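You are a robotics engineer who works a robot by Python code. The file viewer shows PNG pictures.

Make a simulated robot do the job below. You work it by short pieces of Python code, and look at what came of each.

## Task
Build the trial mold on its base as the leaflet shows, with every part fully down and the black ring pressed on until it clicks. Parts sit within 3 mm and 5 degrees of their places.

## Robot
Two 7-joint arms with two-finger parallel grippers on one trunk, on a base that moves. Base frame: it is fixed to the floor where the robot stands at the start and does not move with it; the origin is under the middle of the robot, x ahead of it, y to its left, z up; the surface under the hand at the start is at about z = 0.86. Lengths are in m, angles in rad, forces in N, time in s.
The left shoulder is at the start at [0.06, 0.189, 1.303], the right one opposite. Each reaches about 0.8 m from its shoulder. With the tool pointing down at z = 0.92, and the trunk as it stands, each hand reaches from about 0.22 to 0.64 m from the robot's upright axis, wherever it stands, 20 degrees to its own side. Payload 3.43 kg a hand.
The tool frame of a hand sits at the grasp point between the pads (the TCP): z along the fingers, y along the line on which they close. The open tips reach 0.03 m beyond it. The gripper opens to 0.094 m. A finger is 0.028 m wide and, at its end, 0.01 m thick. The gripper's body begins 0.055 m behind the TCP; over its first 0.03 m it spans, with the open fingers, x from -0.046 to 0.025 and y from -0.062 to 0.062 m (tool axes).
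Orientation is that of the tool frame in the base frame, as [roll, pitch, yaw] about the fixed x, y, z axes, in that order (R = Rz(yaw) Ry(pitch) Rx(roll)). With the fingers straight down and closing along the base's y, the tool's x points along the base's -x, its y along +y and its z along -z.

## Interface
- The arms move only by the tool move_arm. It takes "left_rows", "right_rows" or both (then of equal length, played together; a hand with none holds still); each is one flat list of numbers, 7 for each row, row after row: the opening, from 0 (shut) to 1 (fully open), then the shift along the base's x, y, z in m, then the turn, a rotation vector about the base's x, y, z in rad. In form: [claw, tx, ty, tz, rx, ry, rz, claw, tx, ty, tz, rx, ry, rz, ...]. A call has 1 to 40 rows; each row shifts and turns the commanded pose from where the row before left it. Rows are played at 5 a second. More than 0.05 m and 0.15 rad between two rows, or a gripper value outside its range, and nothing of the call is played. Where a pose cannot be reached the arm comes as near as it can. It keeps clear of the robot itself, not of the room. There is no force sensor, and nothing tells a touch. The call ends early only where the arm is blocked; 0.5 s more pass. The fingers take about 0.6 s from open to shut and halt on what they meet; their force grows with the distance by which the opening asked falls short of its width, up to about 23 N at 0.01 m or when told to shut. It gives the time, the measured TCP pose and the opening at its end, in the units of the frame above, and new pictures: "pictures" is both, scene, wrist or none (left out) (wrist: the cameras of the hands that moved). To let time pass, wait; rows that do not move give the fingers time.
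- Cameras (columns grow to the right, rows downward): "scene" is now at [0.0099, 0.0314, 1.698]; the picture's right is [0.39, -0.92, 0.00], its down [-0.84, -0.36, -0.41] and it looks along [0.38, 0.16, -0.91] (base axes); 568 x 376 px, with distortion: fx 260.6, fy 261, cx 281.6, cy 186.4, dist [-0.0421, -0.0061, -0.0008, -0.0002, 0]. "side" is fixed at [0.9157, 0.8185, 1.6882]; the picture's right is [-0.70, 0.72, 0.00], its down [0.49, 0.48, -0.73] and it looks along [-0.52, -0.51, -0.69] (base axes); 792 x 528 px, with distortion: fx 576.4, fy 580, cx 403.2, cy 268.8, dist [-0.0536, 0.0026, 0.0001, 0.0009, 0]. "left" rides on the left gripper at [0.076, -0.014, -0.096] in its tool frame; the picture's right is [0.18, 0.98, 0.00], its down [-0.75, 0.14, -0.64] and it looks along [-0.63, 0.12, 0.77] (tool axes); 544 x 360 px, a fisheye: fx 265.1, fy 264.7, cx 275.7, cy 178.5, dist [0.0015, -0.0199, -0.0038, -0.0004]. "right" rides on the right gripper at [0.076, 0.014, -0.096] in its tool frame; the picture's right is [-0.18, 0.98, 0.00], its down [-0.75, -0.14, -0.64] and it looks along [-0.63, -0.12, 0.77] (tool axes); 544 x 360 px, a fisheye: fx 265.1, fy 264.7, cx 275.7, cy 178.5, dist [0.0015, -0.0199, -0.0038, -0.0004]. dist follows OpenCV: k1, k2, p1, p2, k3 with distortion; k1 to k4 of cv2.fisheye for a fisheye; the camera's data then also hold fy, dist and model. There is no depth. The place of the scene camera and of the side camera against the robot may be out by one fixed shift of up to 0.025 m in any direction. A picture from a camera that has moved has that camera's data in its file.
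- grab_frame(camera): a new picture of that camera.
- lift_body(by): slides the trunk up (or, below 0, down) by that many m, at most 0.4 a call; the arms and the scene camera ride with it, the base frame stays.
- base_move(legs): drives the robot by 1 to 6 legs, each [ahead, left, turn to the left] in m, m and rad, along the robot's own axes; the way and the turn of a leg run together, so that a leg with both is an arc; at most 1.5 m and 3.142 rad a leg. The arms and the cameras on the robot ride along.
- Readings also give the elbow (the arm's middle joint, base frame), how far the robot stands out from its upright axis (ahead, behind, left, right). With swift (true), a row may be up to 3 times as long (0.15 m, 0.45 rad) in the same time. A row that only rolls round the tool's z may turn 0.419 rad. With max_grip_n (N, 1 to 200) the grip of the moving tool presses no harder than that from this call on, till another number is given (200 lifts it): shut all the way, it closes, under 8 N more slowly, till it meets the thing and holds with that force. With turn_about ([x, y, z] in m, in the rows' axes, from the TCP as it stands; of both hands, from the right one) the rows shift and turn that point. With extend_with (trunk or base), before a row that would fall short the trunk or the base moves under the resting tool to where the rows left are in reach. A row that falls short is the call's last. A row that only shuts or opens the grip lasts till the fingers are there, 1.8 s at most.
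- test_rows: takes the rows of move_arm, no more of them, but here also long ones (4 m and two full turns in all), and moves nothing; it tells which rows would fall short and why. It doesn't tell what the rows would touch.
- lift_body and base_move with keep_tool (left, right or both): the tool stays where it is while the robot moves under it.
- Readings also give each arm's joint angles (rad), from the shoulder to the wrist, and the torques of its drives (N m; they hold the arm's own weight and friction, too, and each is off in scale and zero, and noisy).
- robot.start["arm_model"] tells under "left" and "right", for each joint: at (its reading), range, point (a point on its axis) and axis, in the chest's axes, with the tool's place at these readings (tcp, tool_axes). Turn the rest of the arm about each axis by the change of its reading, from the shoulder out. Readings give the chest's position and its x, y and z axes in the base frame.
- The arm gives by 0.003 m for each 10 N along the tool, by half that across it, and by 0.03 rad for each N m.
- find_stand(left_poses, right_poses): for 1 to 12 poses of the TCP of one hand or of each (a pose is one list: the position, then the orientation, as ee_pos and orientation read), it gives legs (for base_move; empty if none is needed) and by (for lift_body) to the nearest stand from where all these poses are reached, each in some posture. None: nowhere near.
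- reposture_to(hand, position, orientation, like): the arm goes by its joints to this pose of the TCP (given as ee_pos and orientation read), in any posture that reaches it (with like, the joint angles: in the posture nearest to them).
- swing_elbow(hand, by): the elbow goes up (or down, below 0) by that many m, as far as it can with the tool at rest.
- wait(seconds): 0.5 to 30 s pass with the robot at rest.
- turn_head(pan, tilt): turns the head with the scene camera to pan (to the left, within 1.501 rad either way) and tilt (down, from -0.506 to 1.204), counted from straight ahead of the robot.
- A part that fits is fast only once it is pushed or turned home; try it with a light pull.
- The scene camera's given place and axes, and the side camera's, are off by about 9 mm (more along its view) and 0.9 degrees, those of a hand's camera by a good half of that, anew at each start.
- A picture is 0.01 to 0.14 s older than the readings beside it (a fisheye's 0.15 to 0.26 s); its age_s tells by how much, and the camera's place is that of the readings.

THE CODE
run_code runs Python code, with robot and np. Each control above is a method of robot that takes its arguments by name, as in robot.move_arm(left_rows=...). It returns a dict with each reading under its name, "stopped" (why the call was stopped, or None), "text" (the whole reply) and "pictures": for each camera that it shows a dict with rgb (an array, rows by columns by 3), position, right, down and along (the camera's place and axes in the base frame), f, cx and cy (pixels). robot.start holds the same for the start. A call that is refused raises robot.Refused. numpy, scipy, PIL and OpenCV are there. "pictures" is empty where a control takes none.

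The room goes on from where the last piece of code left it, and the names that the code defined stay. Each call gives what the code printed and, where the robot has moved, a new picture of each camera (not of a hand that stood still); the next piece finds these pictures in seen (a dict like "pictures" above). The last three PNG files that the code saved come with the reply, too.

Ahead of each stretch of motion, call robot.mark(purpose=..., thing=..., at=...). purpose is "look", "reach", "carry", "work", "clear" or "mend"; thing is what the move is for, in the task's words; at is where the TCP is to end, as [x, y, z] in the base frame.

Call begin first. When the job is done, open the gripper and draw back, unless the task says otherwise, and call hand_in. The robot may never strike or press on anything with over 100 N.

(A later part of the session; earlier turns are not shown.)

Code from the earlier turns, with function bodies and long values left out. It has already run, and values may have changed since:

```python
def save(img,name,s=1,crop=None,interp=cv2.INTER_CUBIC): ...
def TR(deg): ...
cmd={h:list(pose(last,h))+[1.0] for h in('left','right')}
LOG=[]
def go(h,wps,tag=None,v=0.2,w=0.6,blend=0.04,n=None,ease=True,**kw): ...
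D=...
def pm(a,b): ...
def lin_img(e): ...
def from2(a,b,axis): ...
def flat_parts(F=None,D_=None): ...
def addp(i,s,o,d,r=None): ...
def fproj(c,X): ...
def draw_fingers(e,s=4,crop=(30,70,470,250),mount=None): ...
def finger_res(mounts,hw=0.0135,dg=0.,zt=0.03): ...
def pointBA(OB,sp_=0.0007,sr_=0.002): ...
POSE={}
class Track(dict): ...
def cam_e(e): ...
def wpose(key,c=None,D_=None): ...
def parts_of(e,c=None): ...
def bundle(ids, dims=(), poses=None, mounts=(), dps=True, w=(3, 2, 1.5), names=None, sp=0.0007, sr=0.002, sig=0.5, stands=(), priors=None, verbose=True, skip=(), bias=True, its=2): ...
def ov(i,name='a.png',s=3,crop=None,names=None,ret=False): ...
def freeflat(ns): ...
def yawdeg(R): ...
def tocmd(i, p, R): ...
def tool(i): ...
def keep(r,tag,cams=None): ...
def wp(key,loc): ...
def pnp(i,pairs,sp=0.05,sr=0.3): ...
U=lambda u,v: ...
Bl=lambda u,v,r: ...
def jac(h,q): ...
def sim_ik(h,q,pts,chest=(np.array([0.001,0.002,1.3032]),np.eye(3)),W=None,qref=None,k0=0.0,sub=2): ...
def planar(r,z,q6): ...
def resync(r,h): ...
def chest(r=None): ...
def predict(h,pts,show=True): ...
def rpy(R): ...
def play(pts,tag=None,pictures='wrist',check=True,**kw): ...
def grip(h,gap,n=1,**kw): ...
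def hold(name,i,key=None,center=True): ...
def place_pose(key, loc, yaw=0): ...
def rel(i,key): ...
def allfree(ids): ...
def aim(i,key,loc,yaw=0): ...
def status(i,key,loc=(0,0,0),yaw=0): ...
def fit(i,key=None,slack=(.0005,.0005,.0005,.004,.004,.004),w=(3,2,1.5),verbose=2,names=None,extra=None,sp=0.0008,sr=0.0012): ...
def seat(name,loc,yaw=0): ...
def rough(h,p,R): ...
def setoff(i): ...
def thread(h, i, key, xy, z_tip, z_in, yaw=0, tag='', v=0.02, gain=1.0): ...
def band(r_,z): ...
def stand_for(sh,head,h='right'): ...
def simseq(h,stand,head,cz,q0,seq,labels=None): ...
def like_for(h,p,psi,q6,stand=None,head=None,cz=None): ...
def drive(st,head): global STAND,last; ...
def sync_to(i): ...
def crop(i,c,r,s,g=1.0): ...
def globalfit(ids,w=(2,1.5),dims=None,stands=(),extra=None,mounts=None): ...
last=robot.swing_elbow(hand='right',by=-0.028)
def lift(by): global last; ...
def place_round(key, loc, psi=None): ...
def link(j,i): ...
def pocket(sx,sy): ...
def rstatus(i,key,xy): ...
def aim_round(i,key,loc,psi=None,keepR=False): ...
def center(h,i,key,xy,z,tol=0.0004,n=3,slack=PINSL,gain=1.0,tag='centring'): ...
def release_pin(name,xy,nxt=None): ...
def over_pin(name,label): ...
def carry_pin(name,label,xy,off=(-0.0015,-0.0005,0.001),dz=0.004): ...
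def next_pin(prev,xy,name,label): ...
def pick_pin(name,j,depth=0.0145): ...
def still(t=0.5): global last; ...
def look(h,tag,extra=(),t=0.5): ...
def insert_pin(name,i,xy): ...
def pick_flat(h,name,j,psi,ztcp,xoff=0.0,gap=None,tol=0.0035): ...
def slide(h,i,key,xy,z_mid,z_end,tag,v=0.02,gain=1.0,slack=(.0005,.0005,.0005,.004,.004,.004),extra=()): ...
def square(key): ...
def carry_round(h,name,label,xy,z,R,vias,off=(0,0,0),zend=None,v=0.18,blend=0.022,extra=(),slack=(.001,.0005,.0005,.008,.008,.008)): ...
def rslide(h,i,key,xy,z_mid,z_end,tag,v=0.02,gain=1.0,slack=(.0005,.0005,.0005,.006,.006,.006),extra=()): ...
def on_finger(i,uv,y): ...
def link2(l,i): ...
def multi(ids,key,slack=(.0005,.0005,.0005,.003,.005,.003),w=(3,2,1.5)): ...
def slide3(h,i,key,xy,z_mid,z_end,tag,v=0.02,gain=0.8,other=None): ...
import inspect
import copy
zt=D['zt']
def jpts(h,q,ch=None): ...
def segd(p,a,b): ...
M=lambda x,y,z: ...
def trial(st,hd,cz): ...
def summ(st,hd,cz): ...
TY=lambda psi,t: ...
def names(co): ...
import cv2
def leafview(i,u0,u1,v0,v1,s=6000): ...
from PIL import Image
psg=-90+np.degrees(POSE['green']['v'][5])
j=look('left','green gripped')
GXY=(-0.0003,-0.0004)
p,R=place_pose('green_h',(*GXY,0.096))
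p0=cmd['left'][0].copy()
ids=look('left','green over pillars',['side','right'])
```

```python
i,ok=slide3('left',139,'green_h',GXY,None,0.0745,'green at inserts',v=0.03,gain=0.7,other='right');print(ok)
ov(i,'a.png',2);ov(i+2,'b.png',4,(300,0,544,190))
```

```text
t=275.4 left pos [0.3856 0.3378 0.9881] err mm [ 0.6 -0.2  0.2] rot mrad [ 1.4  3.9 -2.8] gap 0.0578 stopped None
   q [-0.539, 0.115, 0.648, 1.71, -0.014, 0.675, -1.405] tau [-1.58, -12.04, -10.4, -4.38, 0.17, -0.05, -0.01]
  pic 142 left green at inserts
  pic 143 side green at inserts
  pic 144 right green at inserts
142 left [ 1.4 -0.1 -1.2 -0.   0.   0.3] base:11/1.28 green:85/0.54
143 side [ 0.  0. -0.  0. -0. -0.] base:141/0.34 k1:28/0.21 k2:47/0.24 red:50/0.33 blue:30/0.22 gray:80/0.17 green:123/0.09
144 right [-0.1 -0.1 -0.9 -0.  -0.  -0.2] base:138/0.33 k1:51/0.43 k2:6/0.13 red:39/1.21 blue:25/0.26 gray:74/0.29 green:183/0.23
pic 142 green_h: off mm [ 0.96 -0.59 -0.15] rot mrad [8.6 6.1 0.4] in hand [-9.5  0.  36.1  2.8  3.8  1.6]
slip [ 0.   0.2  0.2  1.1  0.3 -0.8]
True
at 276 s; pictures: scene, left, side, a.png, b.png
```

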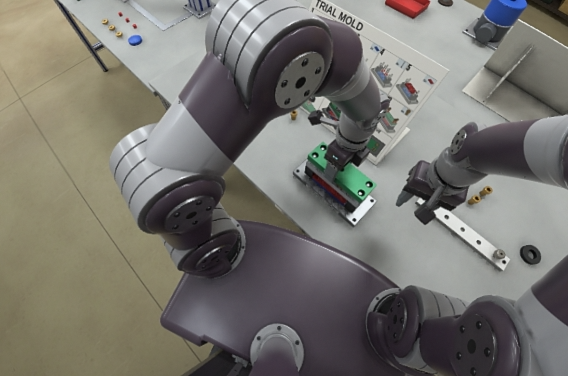

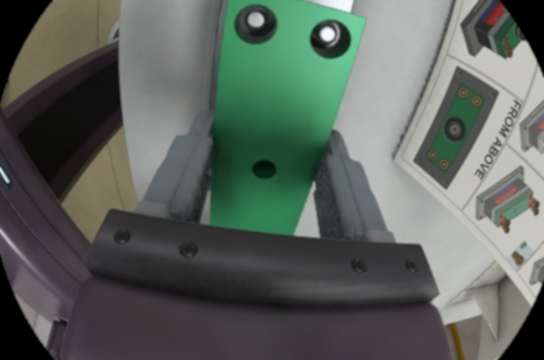

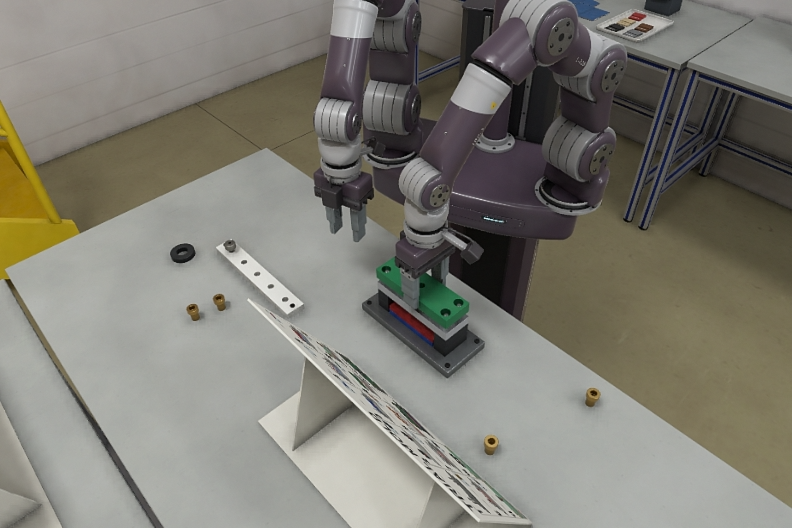

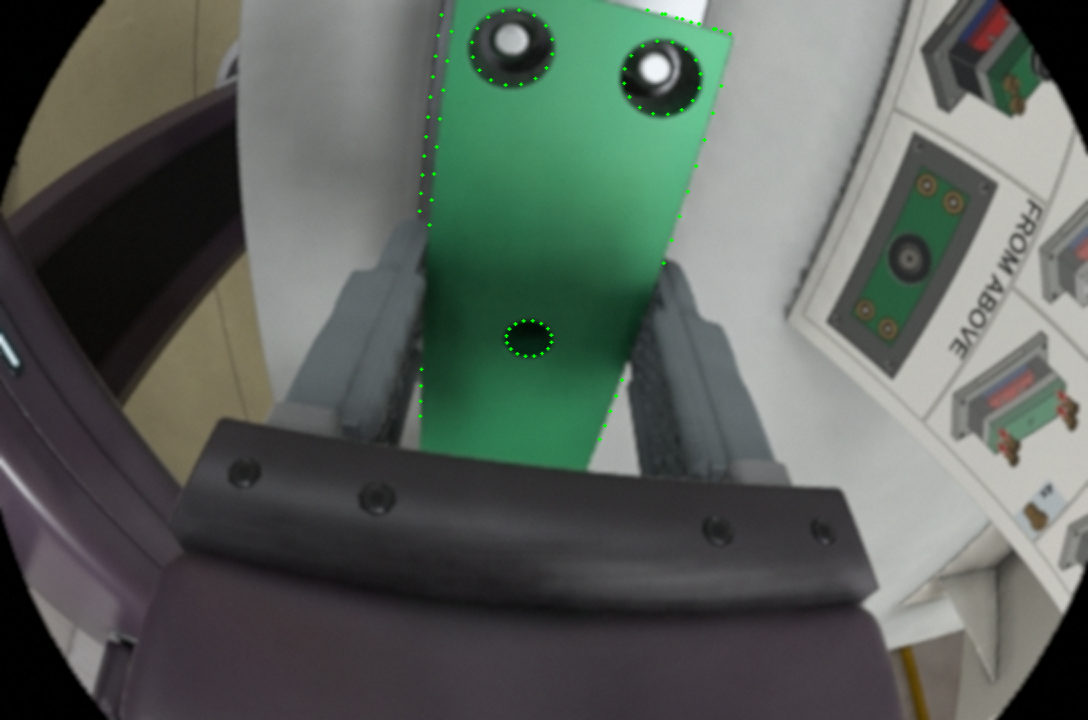

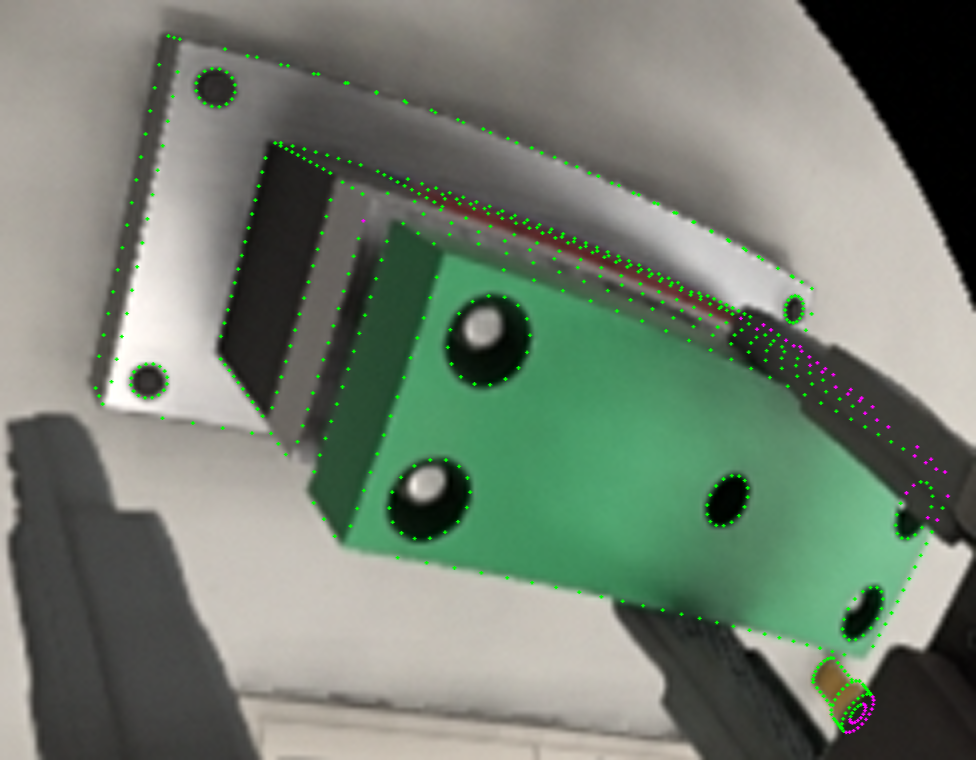

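```python
i,ok=slide3('left',142,'green_h',(-0.0004,-0.0003),0.0738,0.068,'green entering',v=0.012,gain=0.85,other='right');print(ok)
ov(i,'a.png',2);ov(i+2,'b.png',4,(300,0,544,190))
```

```text
t=277.2 left pos [0.3847 0.3383 0.9863] err mm [ 0.6 -0.4  4.8] rot mrad [-4.4  9.1 -4.7] gap 0.0578 stopped None
   q [-0.532, 0.12, 0.649, 1.71, -0.002, 0.672, -1.424] tau [-1.42, -7.25, -6.71, -2.33, 0.29, -0.12, -0.02]
  pic 145 left green entering
  pic 146 side green entering
  pic 147 right green entering
145 left [ 0.5  0.2 -0.6 -0.3  0.   0.4] base:11/0.97 green:84/0.47
146 side [ 0.  0. -0.  0. -0.  0.] base:139/0.34 k1:28/0.21 k2:44/0.25 red:50/0.33 blue:30/0.24 gray:80/0.16 green:124/0.09
147 right [ 0.6  0.2 -0.2  0.5 -0.2 -0.5] base:138/0.31 k1:49/0.49 k2:12/0.51 red:33/1.19 blue:25/0.46 gray:76/0.31 green:181/0.25
pic 145 green_h: off mm [-0.19 -0.01  4.13] rot mrad [-6.6 13.9  0.9] in hand [-9.6  0.1 36.   3.4 -3.9  1. ]
slip [-0.1  0.  -0.1  0.6 -7.7 -0.6]
False
at 278 s; pictures: scene, side, a.png, b.png
```

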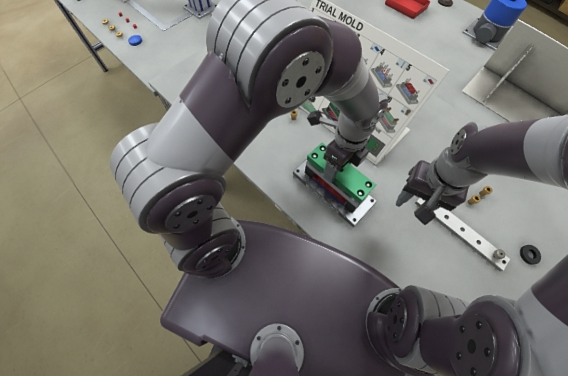

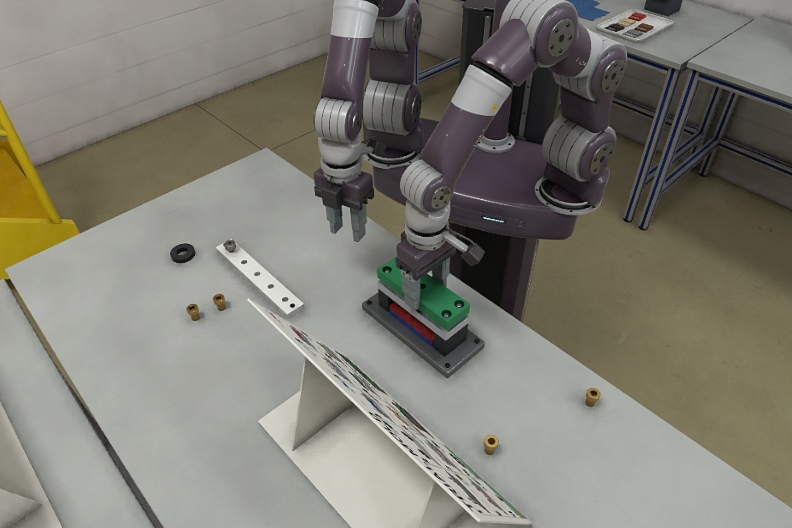

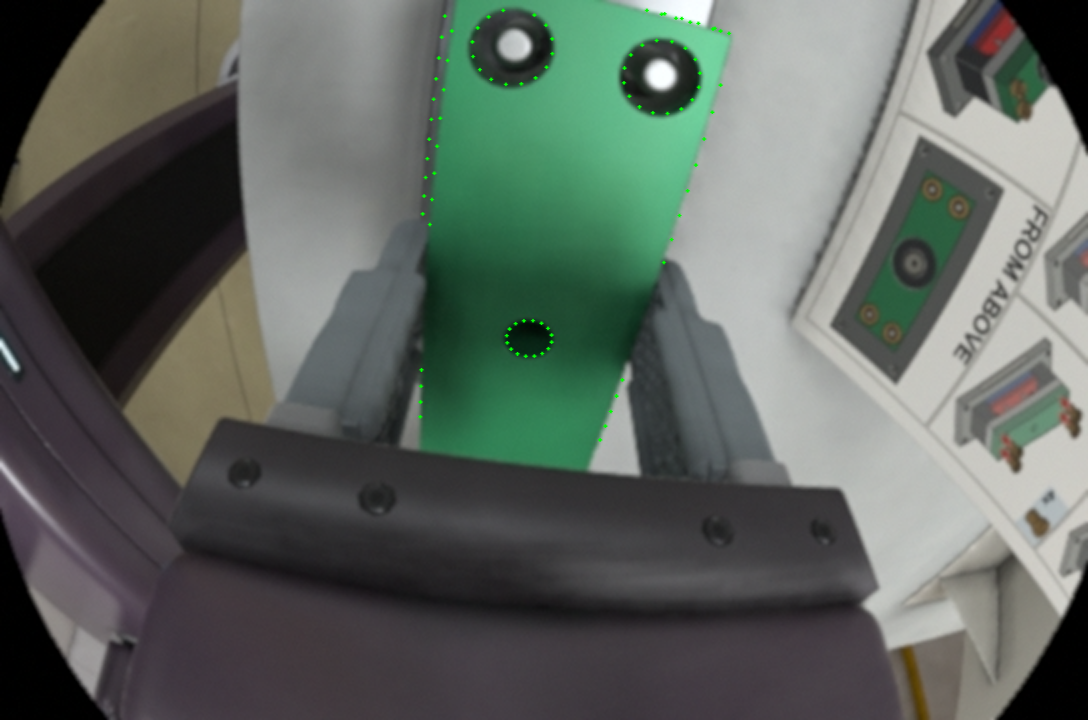

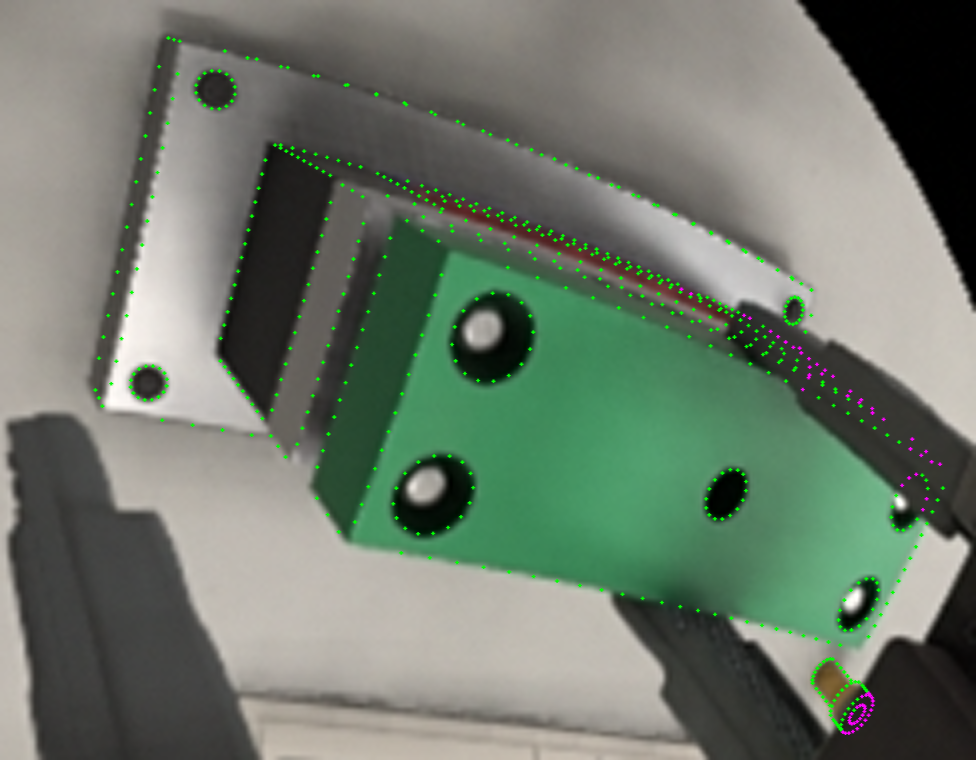

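```python
D0=dict(D);P0=copy.deepcopy(POSE)
bundle([102,104,117,118,127,129,130,132,135,136,140],dims=['ox','oy','oh','orr','ex','ey','px','py'],poses={'o1_m':[0,1,2,5],'o2_m':[0,1,2,5],'gray_m':[0,1,5]},w=(2,1.5,1.5),verbose=2,names=['base','gray','o1','o2','k1','k2'])
for k in ['o1_m','o2_m','gray_m']: print(k,(POSE[k]['v']*1e3).round(2))
save(LOG[135]['rgb'],'a.png',9,(390,50,520,160))
save(LOG[132]['rgb'],'b.png',7,(220,60,400,180))
save(LOG[136]['rgb'],'c.png',12,(385,265,460,325))
```

```text
102 right [ 0.  -1.1 -1.6 -0.3 -0.5  0.3] base:56/0.29 gray:74/0.15
104 left [ 1.6  0.4 -0.7 -0.1 -1.3  0.7] base:125/0.48 k2:45/0.19 gray:134/0.30
117 left [ 1.3  0.3 -1.   1.5 -1.   0. ] base:124/0.41 k2:27/0.38 gray:137/0.22 o2:99/0.22
118 side [ 0.  0. -0.  0. -0. -0.] base:217/0.38 k1:28/0.19 k2:43/0.29 gray:139/0.13 o1:108/0.25 o2:101/0.30
127 right [ 0.1 -0.  -0.5 -2.1  1.6 -1.1] base:191/0.22 k1:49/0.35 k2:30/0.38 gray:180/0.15 o1:69/0.23 o2:107/0.25
129 side [-0.  0. -0.  0. -0. -0.] base:236/0.40 k1:28/0.20 k2:43/0.24 gray:175/0.11 o1:8/0.53 o2:105/0.30
130 right [-0.8 -1.4 -1.5 -0.2  0.1  0. ] base:132/0.25 k1:22/0.24 k2:34/0.57 gray:123/0.19 o1:68/0.25 o2:99/0.14
132 right [-0.9  0.2 -1.3 -0.3  0.4  1.2] base:141/0.19 k1:30/0.43 k2:33/0.57 gray:109/0.22 o1:68/0.16 o2:94/0.13
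135 right [ 0.1  0.1 -0.6 -1.1  1.2  0.2] base:235/0.22 k1:52/0.42 k2:28/0.37 gray:172/0.18 o1:107/0.19 o2:107/0.18
136 side [ 0. -0. -0.  0. -0.  0.] base:237/0.38 k1:28/0.20 k2:43/0.23 gray:152/0.12 o1:106/0.37 o2:105/0.29
140 side [ 0.  0. -0.  0. -0. -0.] base:157/0.34 k1:28/0.20 k2:44/0.26 gray:99/0.16 o1:25/0.09 o2:35/0.27
ox=22.79(0.05) oy=9.96(0.03) oh=8.86(0.05) orr=3.71(0.02) ex=13.00(0.02) ey=22.00(0.02) px=16.00(0.02) py=74.01(0.02)
o1_m [ -1.41 -21.94  62.46   0.     0.    -0.5 ]
o2_m [-0.46 20.89 62.94  0.    0.    3.09]
gray_m [-0.12 -0.54 44.5   0.    0.   -1.98]
at 278 s; pictures: a.png, b.png, c.png
```

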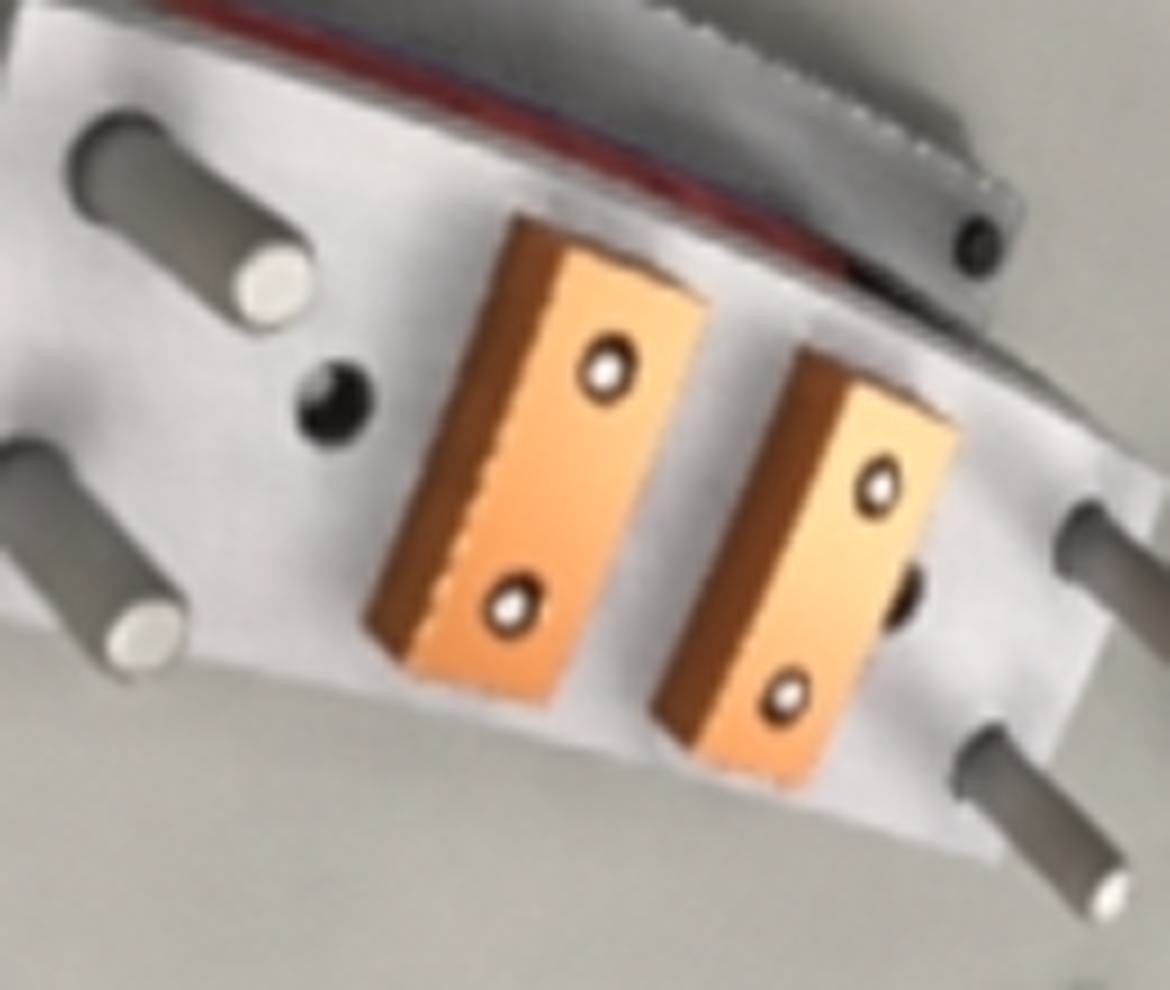

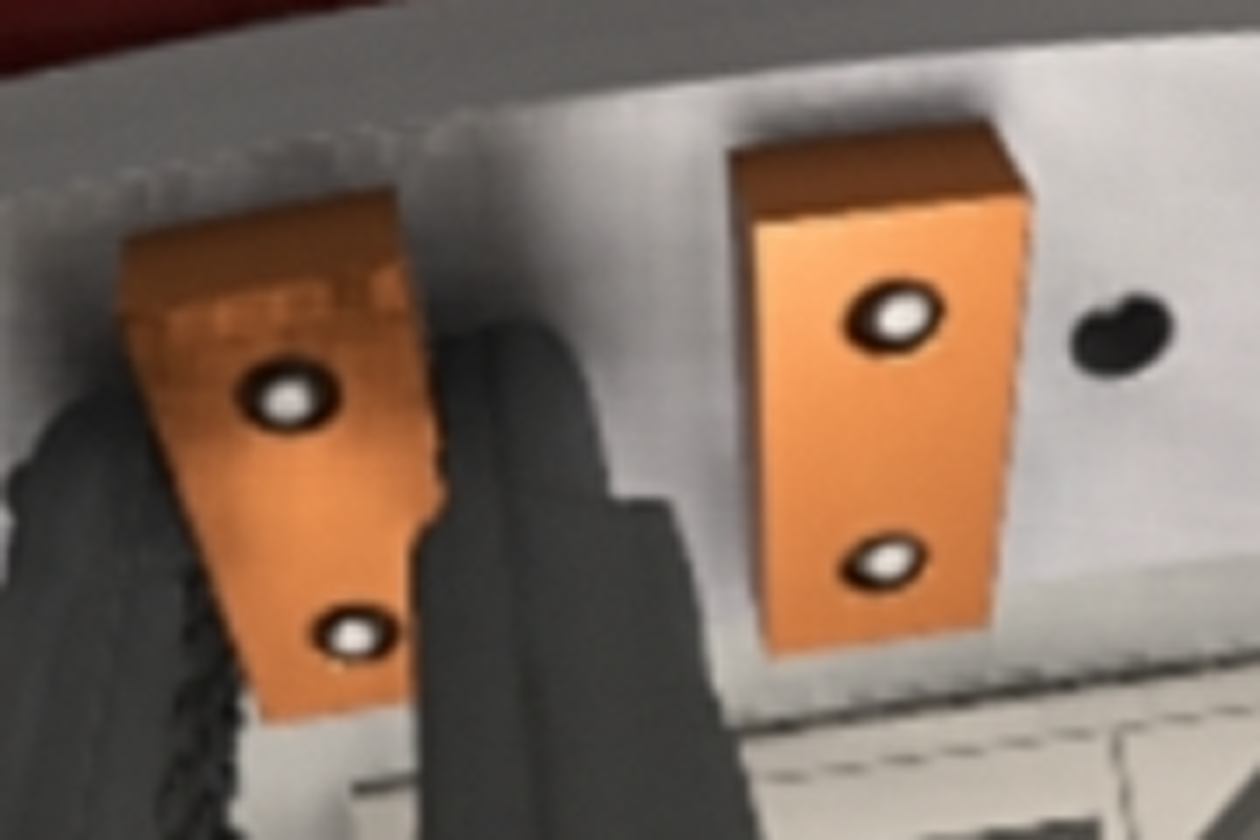

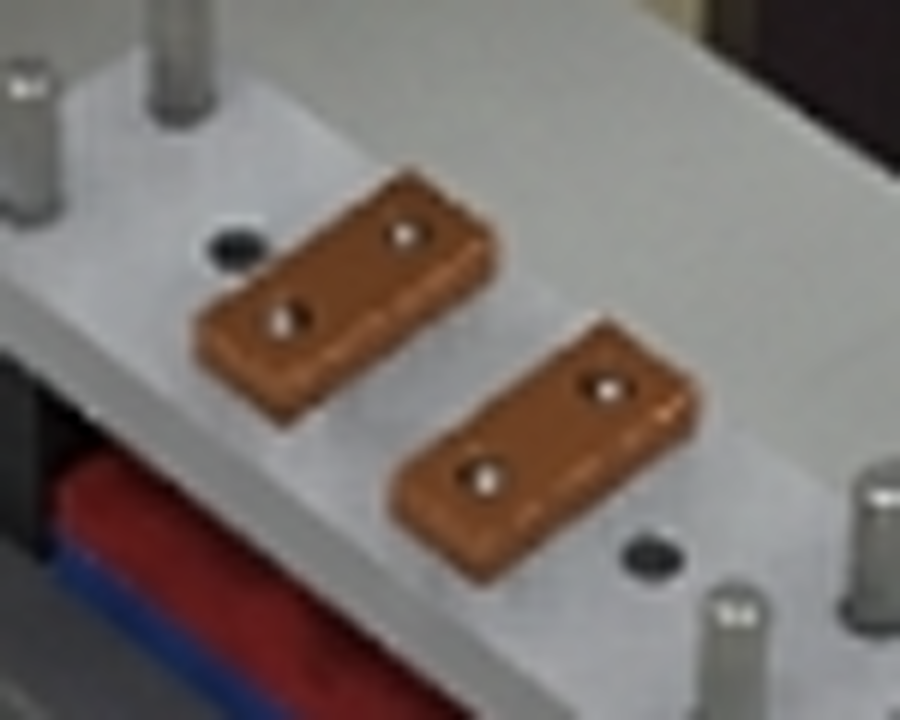

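```python
for k in ['ex','ey','px','py']: D[k]=D0[k]
robot.mark(purpose='work',thing='green plate',at=[0.384,0.338,0.976])
def nudge(h,key,ds,tag,xy,z,other=None,n=2):
    Rb_=wpose('base')[2];pts=[];p_=cmd[h][0].copy()
    for d_ in ds:
        for k_ in range(n): p_=p_+Rb_@np.array(d_)/n;pts.append((p_.copy(),cmd[h][1],cmd[h][2]))
    play({h:pts})
    ids=look(h,tag,['side']+([other] if other else []));link(ids[1],ids[0])
    if other: link2(ids[2],ids[0])
    multi(ids,key,slack=(.0005,.0005,.0005,.003,.012,.003));status(ids[0],key,(*xy,z));return ids[0]
i=nudge('left','green_h',[(-0.0013,-0.0004,0.002)],'green nudged',(0,0),0.062,'right',n=3)
```

```text
t=278.8 left pos [0.3824 0.3379 0.984 ] err mm [-0.4 -0.4  0.5] rot mrad [ 3.4  3.8 -1.7] gap 0.0578 stopped None
   q [-0.538, 0.113, 0.658, 1.721, -0.014, 0.658, -1.405] tau [-1.76, -10.91, -10.66, -4.57, 0.13, 0.14, 0.02]
  pic 148 left green nudged
  pic 149 side green nudged
  pic 150 right green nudged
148 left [-0.8  0.5  0.2 -0.   0.1  0.3] base:10/1.39 green:79/0.54
149 side [ 0.  0. -0.  0. -0.  0.] base:141/0.34 k1:28/0.22 k2:44/0.25 red:48/0.30 blue:30/0.23 gray:81/0.16 green:124/0.09
150 right [ 0.7  0.2 -0.2  0.2 -0.2 -0.3] base:138/0.32 k1:50/0.50 k2:25/0.95 red:33/1.22 blue:24/0.37 gray:55/0.48 green:187/0.28
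pic 148 green_h: off mm [-2.15 -0.79  7.99] rot mrad [-0.8  8.2  1.8] in hand [-9.4 -0.  35.7  3.8 -5.6  0.8]
at 279 s; pictures: scene, side
```

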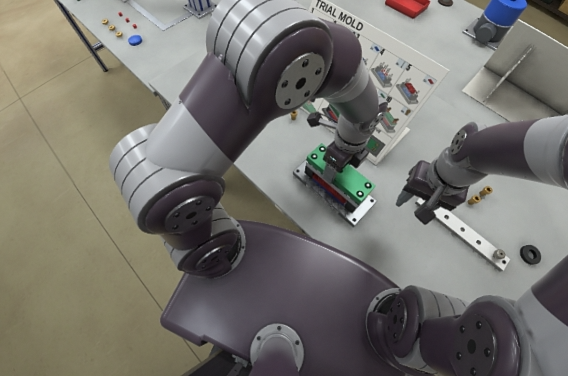

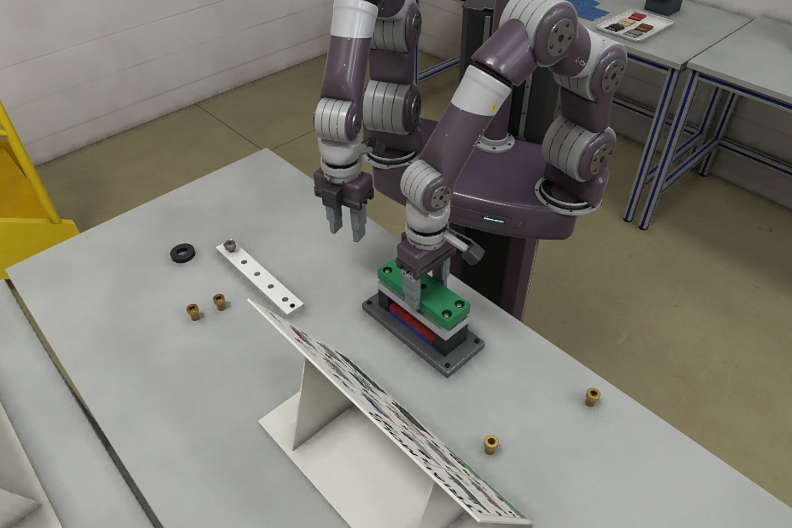

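```python
robot.mark(purpose='carry',thing='green plate',at=[0.384,0.338,0.976])
i,ok=slide3('left',148,'green_h',(-0.0002,-0.0002),0.067,0.0638,'green nearly down',v=0.012,gain=0.75,other='right');print(ok)
ov(i,'a.png',2);ov(i+2,'b.png',4,(300,0,544,190))
```

```text
t=280.3 left pos [0.3851 0.3389 0.979 ] err mm [0.8 0.2 1.7] rot mrad [ 3.4  3.8 -1.7] gap 0.0578 stopped None
   q [-0.538, 0.129, 0.663, 1.714, -0.014, 0.644, -1.405] tau [-1.17, -11.72, -10.4, -4.49, 0.18, -0.01, -0.03]
  pic 151 left green nearly down
  pic 152 side green nearly down
  pic 153 right green nearly down
151 left [ 1.1  0.3 -1.1 -0.  -0.   0.3] base:42/0.69 green:80/0.49
152 side [ 0.  0. -0.  0. -0. -0.] base:172/0.38 k1:28/0.21 k2:44/0.24 red:52/0.30 blue:30/0.23 gray:78/0.19 green:124/0.12
153 right [ 0.2 -0.6 -0.3 -0.4 -0.2  0.3] base:201/0.34 k1:51/0.38 k2:10/0.66 red:33/1.20 blue:25/0.33 gray:53/0.38 green:180/0.23
pic 151 green_h: off mm [-0.68 -0.04  0.12] rot mrad [0.2 8.9 1.3] in hand [-9.5  0.  35.9  4.2 -3.7  0.9]
slip [-0.1  0.   0.2  0.3  1.9  0.1]
True
at 281 s; pictures: scene, left, side, a.png, b.png
```

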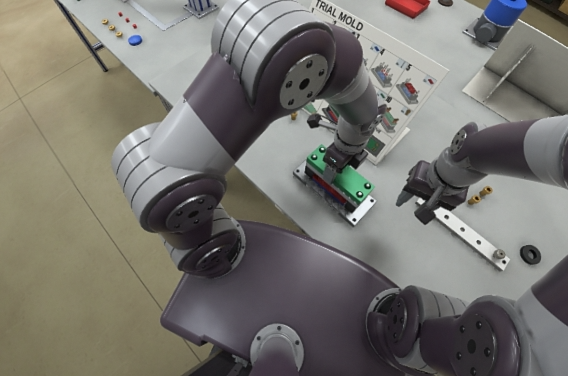

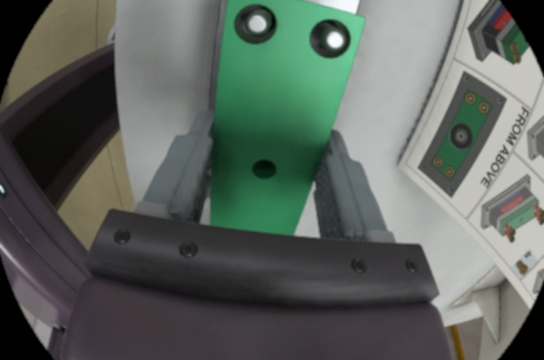

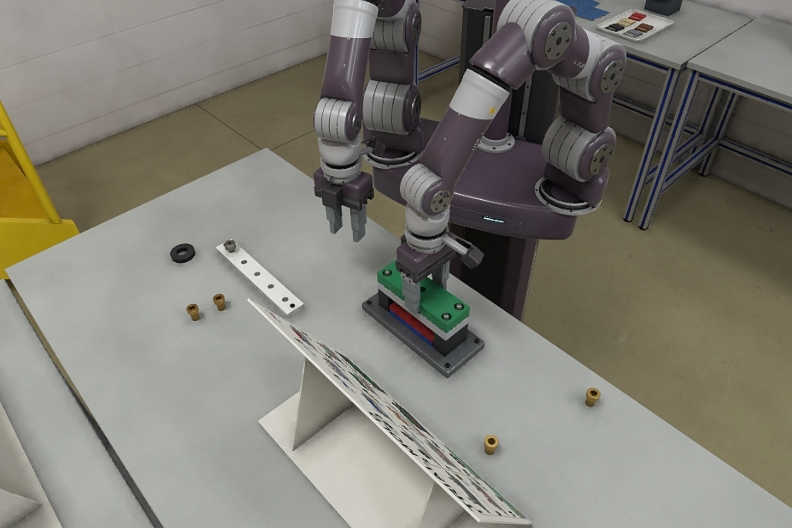

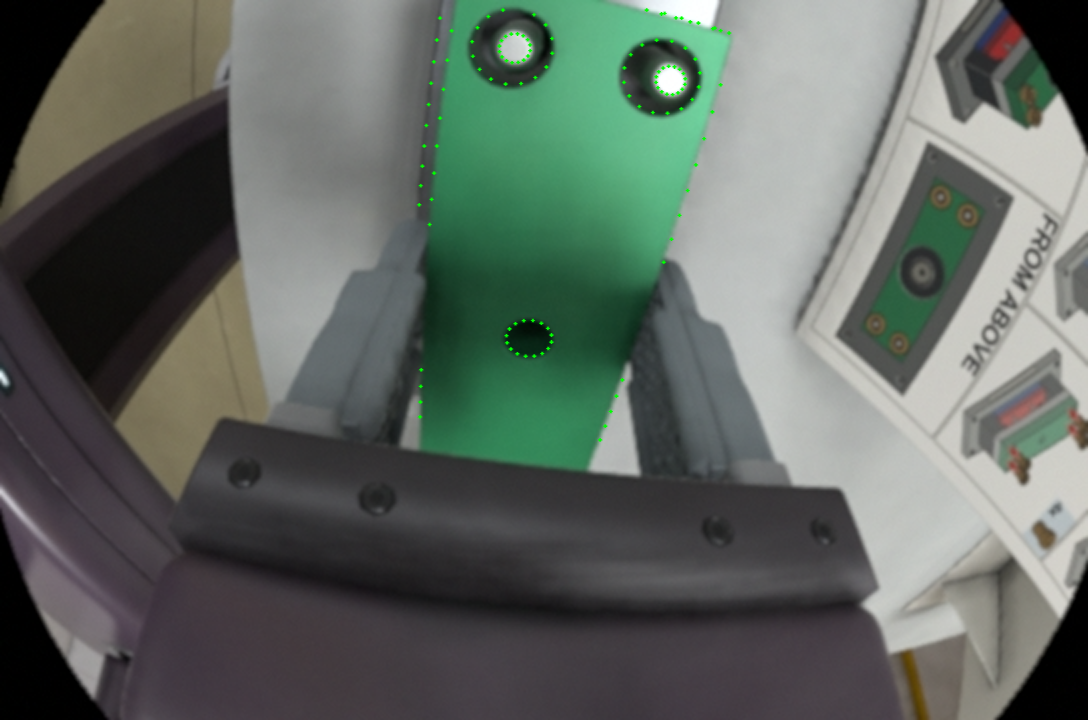

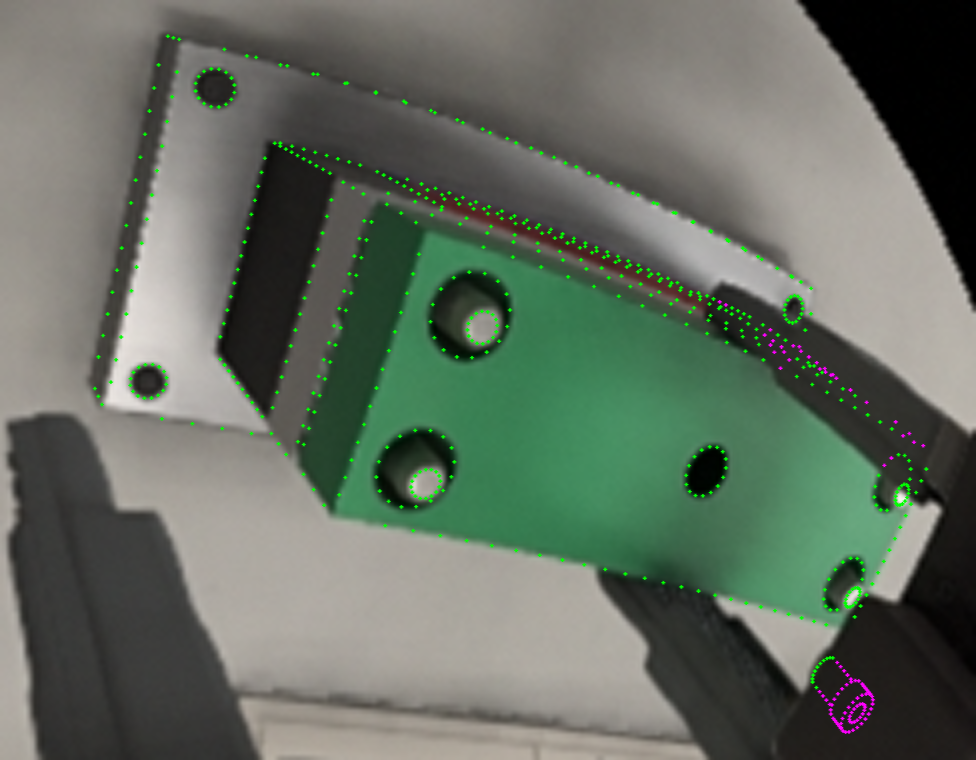

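```python
i=nudge('left','green_h',[(0.0006,0.0001,-0.0004),(0,0,-0.002)],'green down',(0,0),0.062,'right',n=1)
```

```text
t=281.5 left pos [0.385  0.3371 0.9773] err mm [ 0.1 -1.7  2.4] rot mrad [ 1.2 -0.1 -2.8] gap 0.0578 stopped None
   q [-0.536, 0.133, 0.665, 1.71, -0.016, 0.635, -1.407] tau [-1.64, -10.0, -8.83, -3.34, 0.29, 0.21, -0.13]
  pic 154 left green down
  pic 155 side green down
  pic 156 right green down
154 left [-0.   1.3 -0.8  0.  -0.   0. ] base:45/0.66 green:80/0.49
155 side [ 0.  0. -0.  0. -0.  0.] base:172/0.36 k1:28/0.23 k2:44/0.24 red:49/0.31 blue:30/0.23 gray:47/0.09 green:117/0.10
156 right [ 0.3 -0.7 -0.1 -0.1 -0.2 -0.1] base:200/0.38 k1:50/0.41 k2:4/0.99 red:37/1.15 blue:25/0.27 gray:61/0.32 green:174/0.19
pic 154 green_h: off mm [ 0.32 -0.06  0.74] rot mrad [3.3 2.7 2.1] in hand [-9.4 -0.1 35.8  4.2 -1.2  2. ]
at 282 s; pictures: scene, side
```

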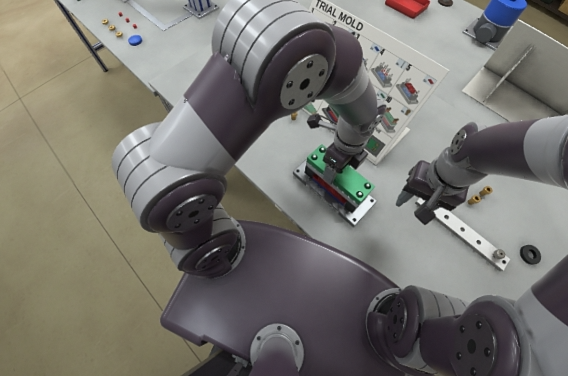

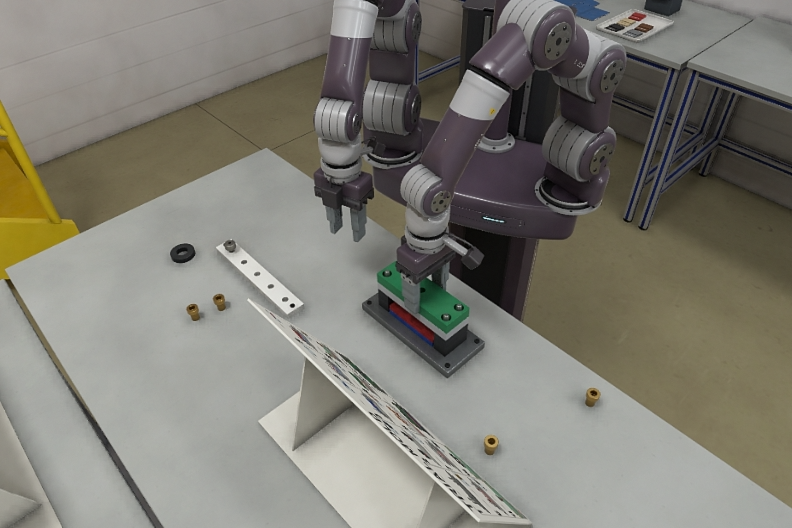

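```python
robot.mark(purpose='clear',thing='green plate',at=[0.385,0.345,1.03])
grip('left',0.074);seat('green',(0.0003,-0.0001,0.0626),0.002)
ZB=zt+0.0515;u=POSE['u3']['v']
robot.mark(purpose='reach',thing='bronze bush',at=[float(u[0]),float(u[1]),float(ZB)])
p0=cmd['left'][0].copy();PSB=-2.2
go('left',[(p0+[0,0,0.05],None,None),(np.array([0.43,0.48,1.02]),TR(-40),0.05),(np.array([u[0],u[1],0.965]),TR(PSB),0.04),(np.array([u[0],u[1],0.945]),TR(PSB),0.04)],v=0.18,blend=0.03)
ids=look('left','hover u3',['right','side'])
fit(ids[0],extra={'u3':[0,1]});print(POSE['u3']['v'])
bundle(ids[1:],dims=['Gp','Gh','Gc'],poses={'green_m':[0,1,2,5]},w=(2,1.5),verbose=2);print(POSE['green_m']['v'])
ov(ids[0],'a.png',2);ov(ids[1],'b.png',4,(300,0,544,190))
```

```text
t=282.5 left pos [0.3866 0.3398 0.9756] err mm [1.7 1.  0.7] rot mrad [ 1.2 -0.1 -2.8] gap 0.0741 stopped None
   q [-0.534, 0.134, 0.668, 1.712, -0.014, 0.628, -1.41] tau [-1.12, -9.85, -9.13, -3.68, 0.15, 0.09, -0.04]
t=286.5 left pos [0.4962 0.5797 0.9451] err mm [ 0.8 -1.   0.1] rot mrad [ 1.6 -0.1 -4.2] gap 0.0395 stopped None
   q [0.028, 0.668, 0.449, 1.159, 0.0, 0.866, -0.419] tau [-1.31, -16.25, -10.16, -3.94, 0.13, -0.05, -0.03]
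  pic 157 left hover u3
  pic 158 right hover u3
  pic 159 side hover u3
157 left [-1.3  0.  -0.3  0.1  0.2 -0.4] base:28/0.85 u3:72/0.49
pic 157 tool [0.4957 0.5804 0.9452] yaw -2.40 tilt mrad [ 1.3 -1.8] vs cmd mm [ 0.4 -0.3  0.2] [ 1.3 -1.8 -3.5] gap 0.0395
[0.4957 0.5813 0.     0.     0.     0.    ]
158 right [ 0.5 -0.5 -0.4 -0.9 -0.4  1.2] base:203/0.33 k1:52/0.39 k2:30/0.31 red:37/1.10 blue:25/0.37 gray:61/0.29 green:194/0.15 rack:108/0.55 ring:59/0.13 u3:78/0.27 spr:44/0.45
159 side [-0.  0.  0. -0.  0. -0.] base:205/0.43 k1:28/0.20 k2:44/0.27 red:51/0.33 blue:30/0.23 gray:52/0.12 green:194/0.06 rack:133/0.27 ring:60/0.05 u1:76/0.16 u2:77/0.14 u3:74/0.22 u4:76/0.17 spr:44/0.25
Gp=8.67(0.08) Gh=21.03(0.79) Gc=6.28(0.16)
[ 0.     -0.0003  0.0626  0.      0.      0.0039]
at 287 s; pictures: scene, left, side, a.png, b.png
```

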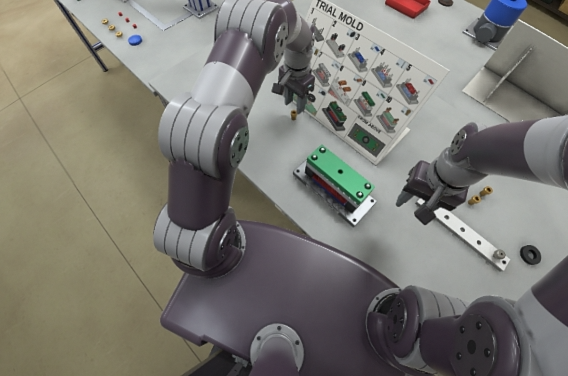

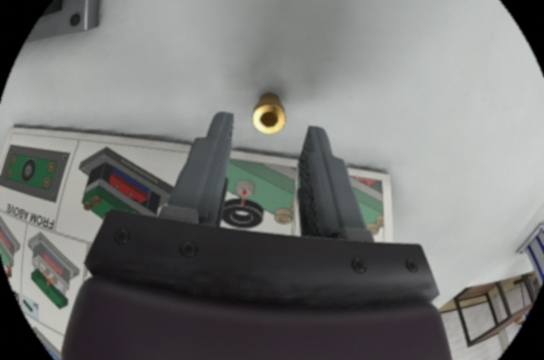

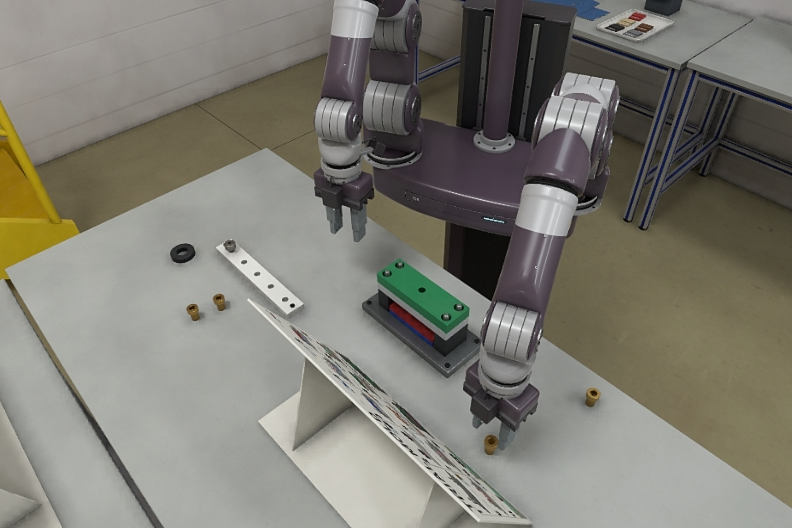

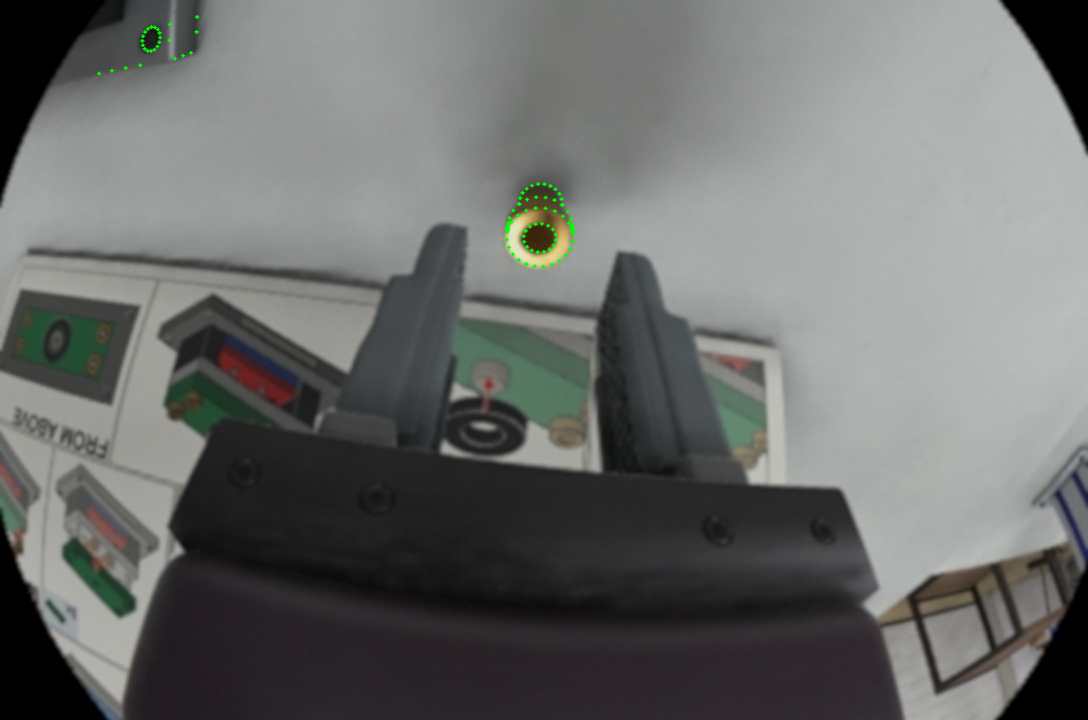

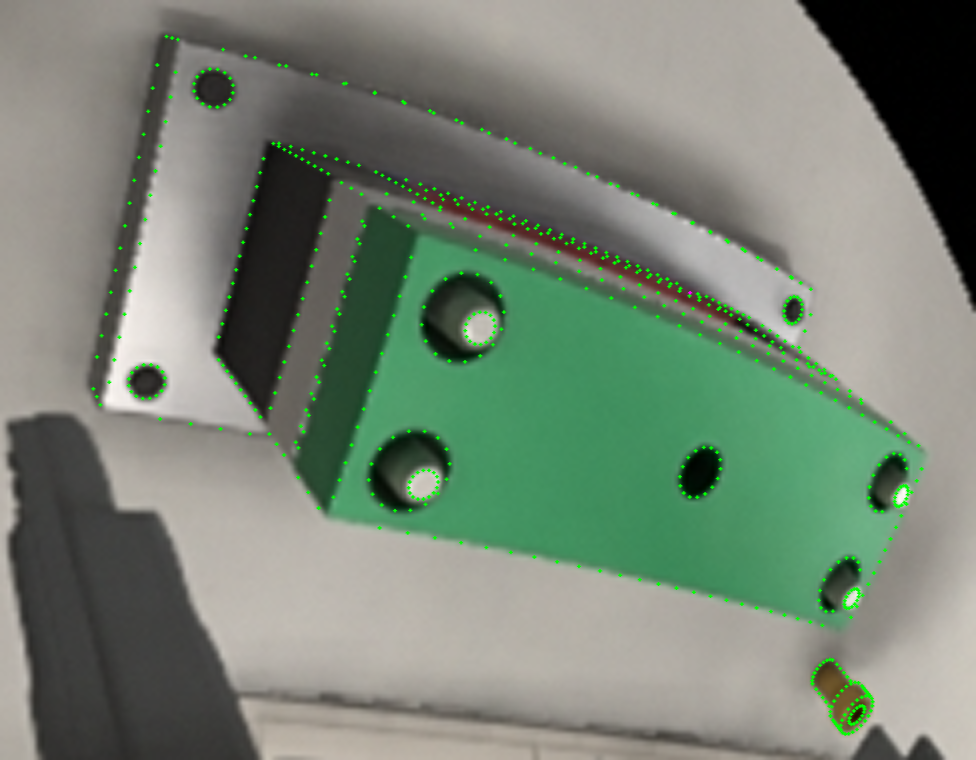

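```python
RB=TR(PSB)
i=pick_flat('left','u3',157,PSB,ZB);square('u3_h')
j=look('left','u3 gripped');fit(j,'u3_h',slack=(.001,.0005,.0005,.008,.008,.008));print(POSE['u3_h']['v'],last['left_finger_gap'])
assert 0.018<last['left_finger_gap']<0.024
p0=cmd['left'][0].copy();XY3=(0.016,0.074)
ids=carry_round('left','u3','bronze bush',XY3,0.094,RB,[lambda p:p0+[-0.005,-0.003,0.06],lambda p:[p[0]+0.02,p[1]+0.05,1.04],lambda p:p+[0,0,0.012]],zend=0.993,extra=['side','right'])
ov(ids[0],'a.png',2);ov(j,'b.png',4,(170,60,370,230))
```

```text
t=288.4 left pos [0.4953 0.582  0.9108] err mm [-0.   0.4  0.2] rot mrad [-0.4  0.  -5.2] gap 0.0395 stopped None
   q [0.033, 0.726, 0.475, 1.141, 0.0, 0.799, -0.424] tau [-0.96, -16.38, -10.2, -3.69, 0.14, -0.07, -0.04]
  pic 160 left at u3
160 left [-0.3 -0.1  0.1  0.1  0.  -0.1] base:13/1.07 u3:73/0.63
pic 160 tool [0.494  0.5814 0.9107] yaw -2.35 tilt mrad [ 0.6 -1.1] vs cmd mm [-1.3 -0.3  0.1] [ 0.6 -1.1 -2.6] gap 0.0395
bottom in tool [-0.0015 -0.0011  0.0514]
t=289.5 left pos [0.4969 0.583  0.9106] err mm [ 1.6  1.4 -0. ] rot mrad [ 0.7  2.  -4.2] gap 0.0202 stopped None
   q [0.033, 0.73, 0.471, 1.136, 0.0, 0.803, -0.424] tau [-1.36, -16.31, -10.22, -4.11, 0.17, -0.06, -0.02]
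u3_h [-0.0015  0.      0.0514]
  pic 161 left u3 gripped
161 left [-0.1  0.2 -0.2  0.1 -0.  -0.1] base:10/1.49 u3:46/0.60
pic 161 tool [0.4954 0.5821 0.9115] yaw -2.40 tilt mrad [-0.7 -0.1] vs cmd mm [0.1 0.5 0.9] [-0.7 -0.1 -3.5] gap 0.0202
[-0.0016 -0.0001  0.0513 -0.001   0.0013  0.    ] 0.0202
t=292.4 left pos [0.4021 0.4026 1.0232] err mm [ 0.5 -0.2  0.2] rot mrad [ 0.7  2.  -4.2] gap 0.0202 stopped None
   q [-0.346, 0.098, 0.576, 1.688, 0.0, 0.78, -0.045] tau [-1.08, -10.38, -9.06, -3.8, 0.24, 0.01, -0.07]
  pic 162 left u3 over place
  pic 163 side u3 over place
  pic 164 right u3 over place
162 left [-0.1  0.4 -0.3  0.3 -1.2  0.4] base:150/0.54 k1:26/0.62 k2:31/0.36 red:55/0.45 blue:20/1.54 gray:33/0.50 green:166/0.31 rack:87/0.76 u1:78/0.29 u3:43/0.51 u4:77/0.27
pic 162 tool [0.4008 0.4026 1.0236] yaw -2.41 tilt mrad [-1.4 -1.2] vs cmd mm [-0.9 -0.2  0.6] [-1.4 -1.2 -3.7] gap 0.0202
pic 162 u3_h: off mm [-0.8  -0.34] z 94.57 lean mrad [1.8 0.2] in hand [-1.5 -0.1 51.3 -1.2  2.   0. ]
at 293 s; pictures: scene, left, side, a.png, b.png
```

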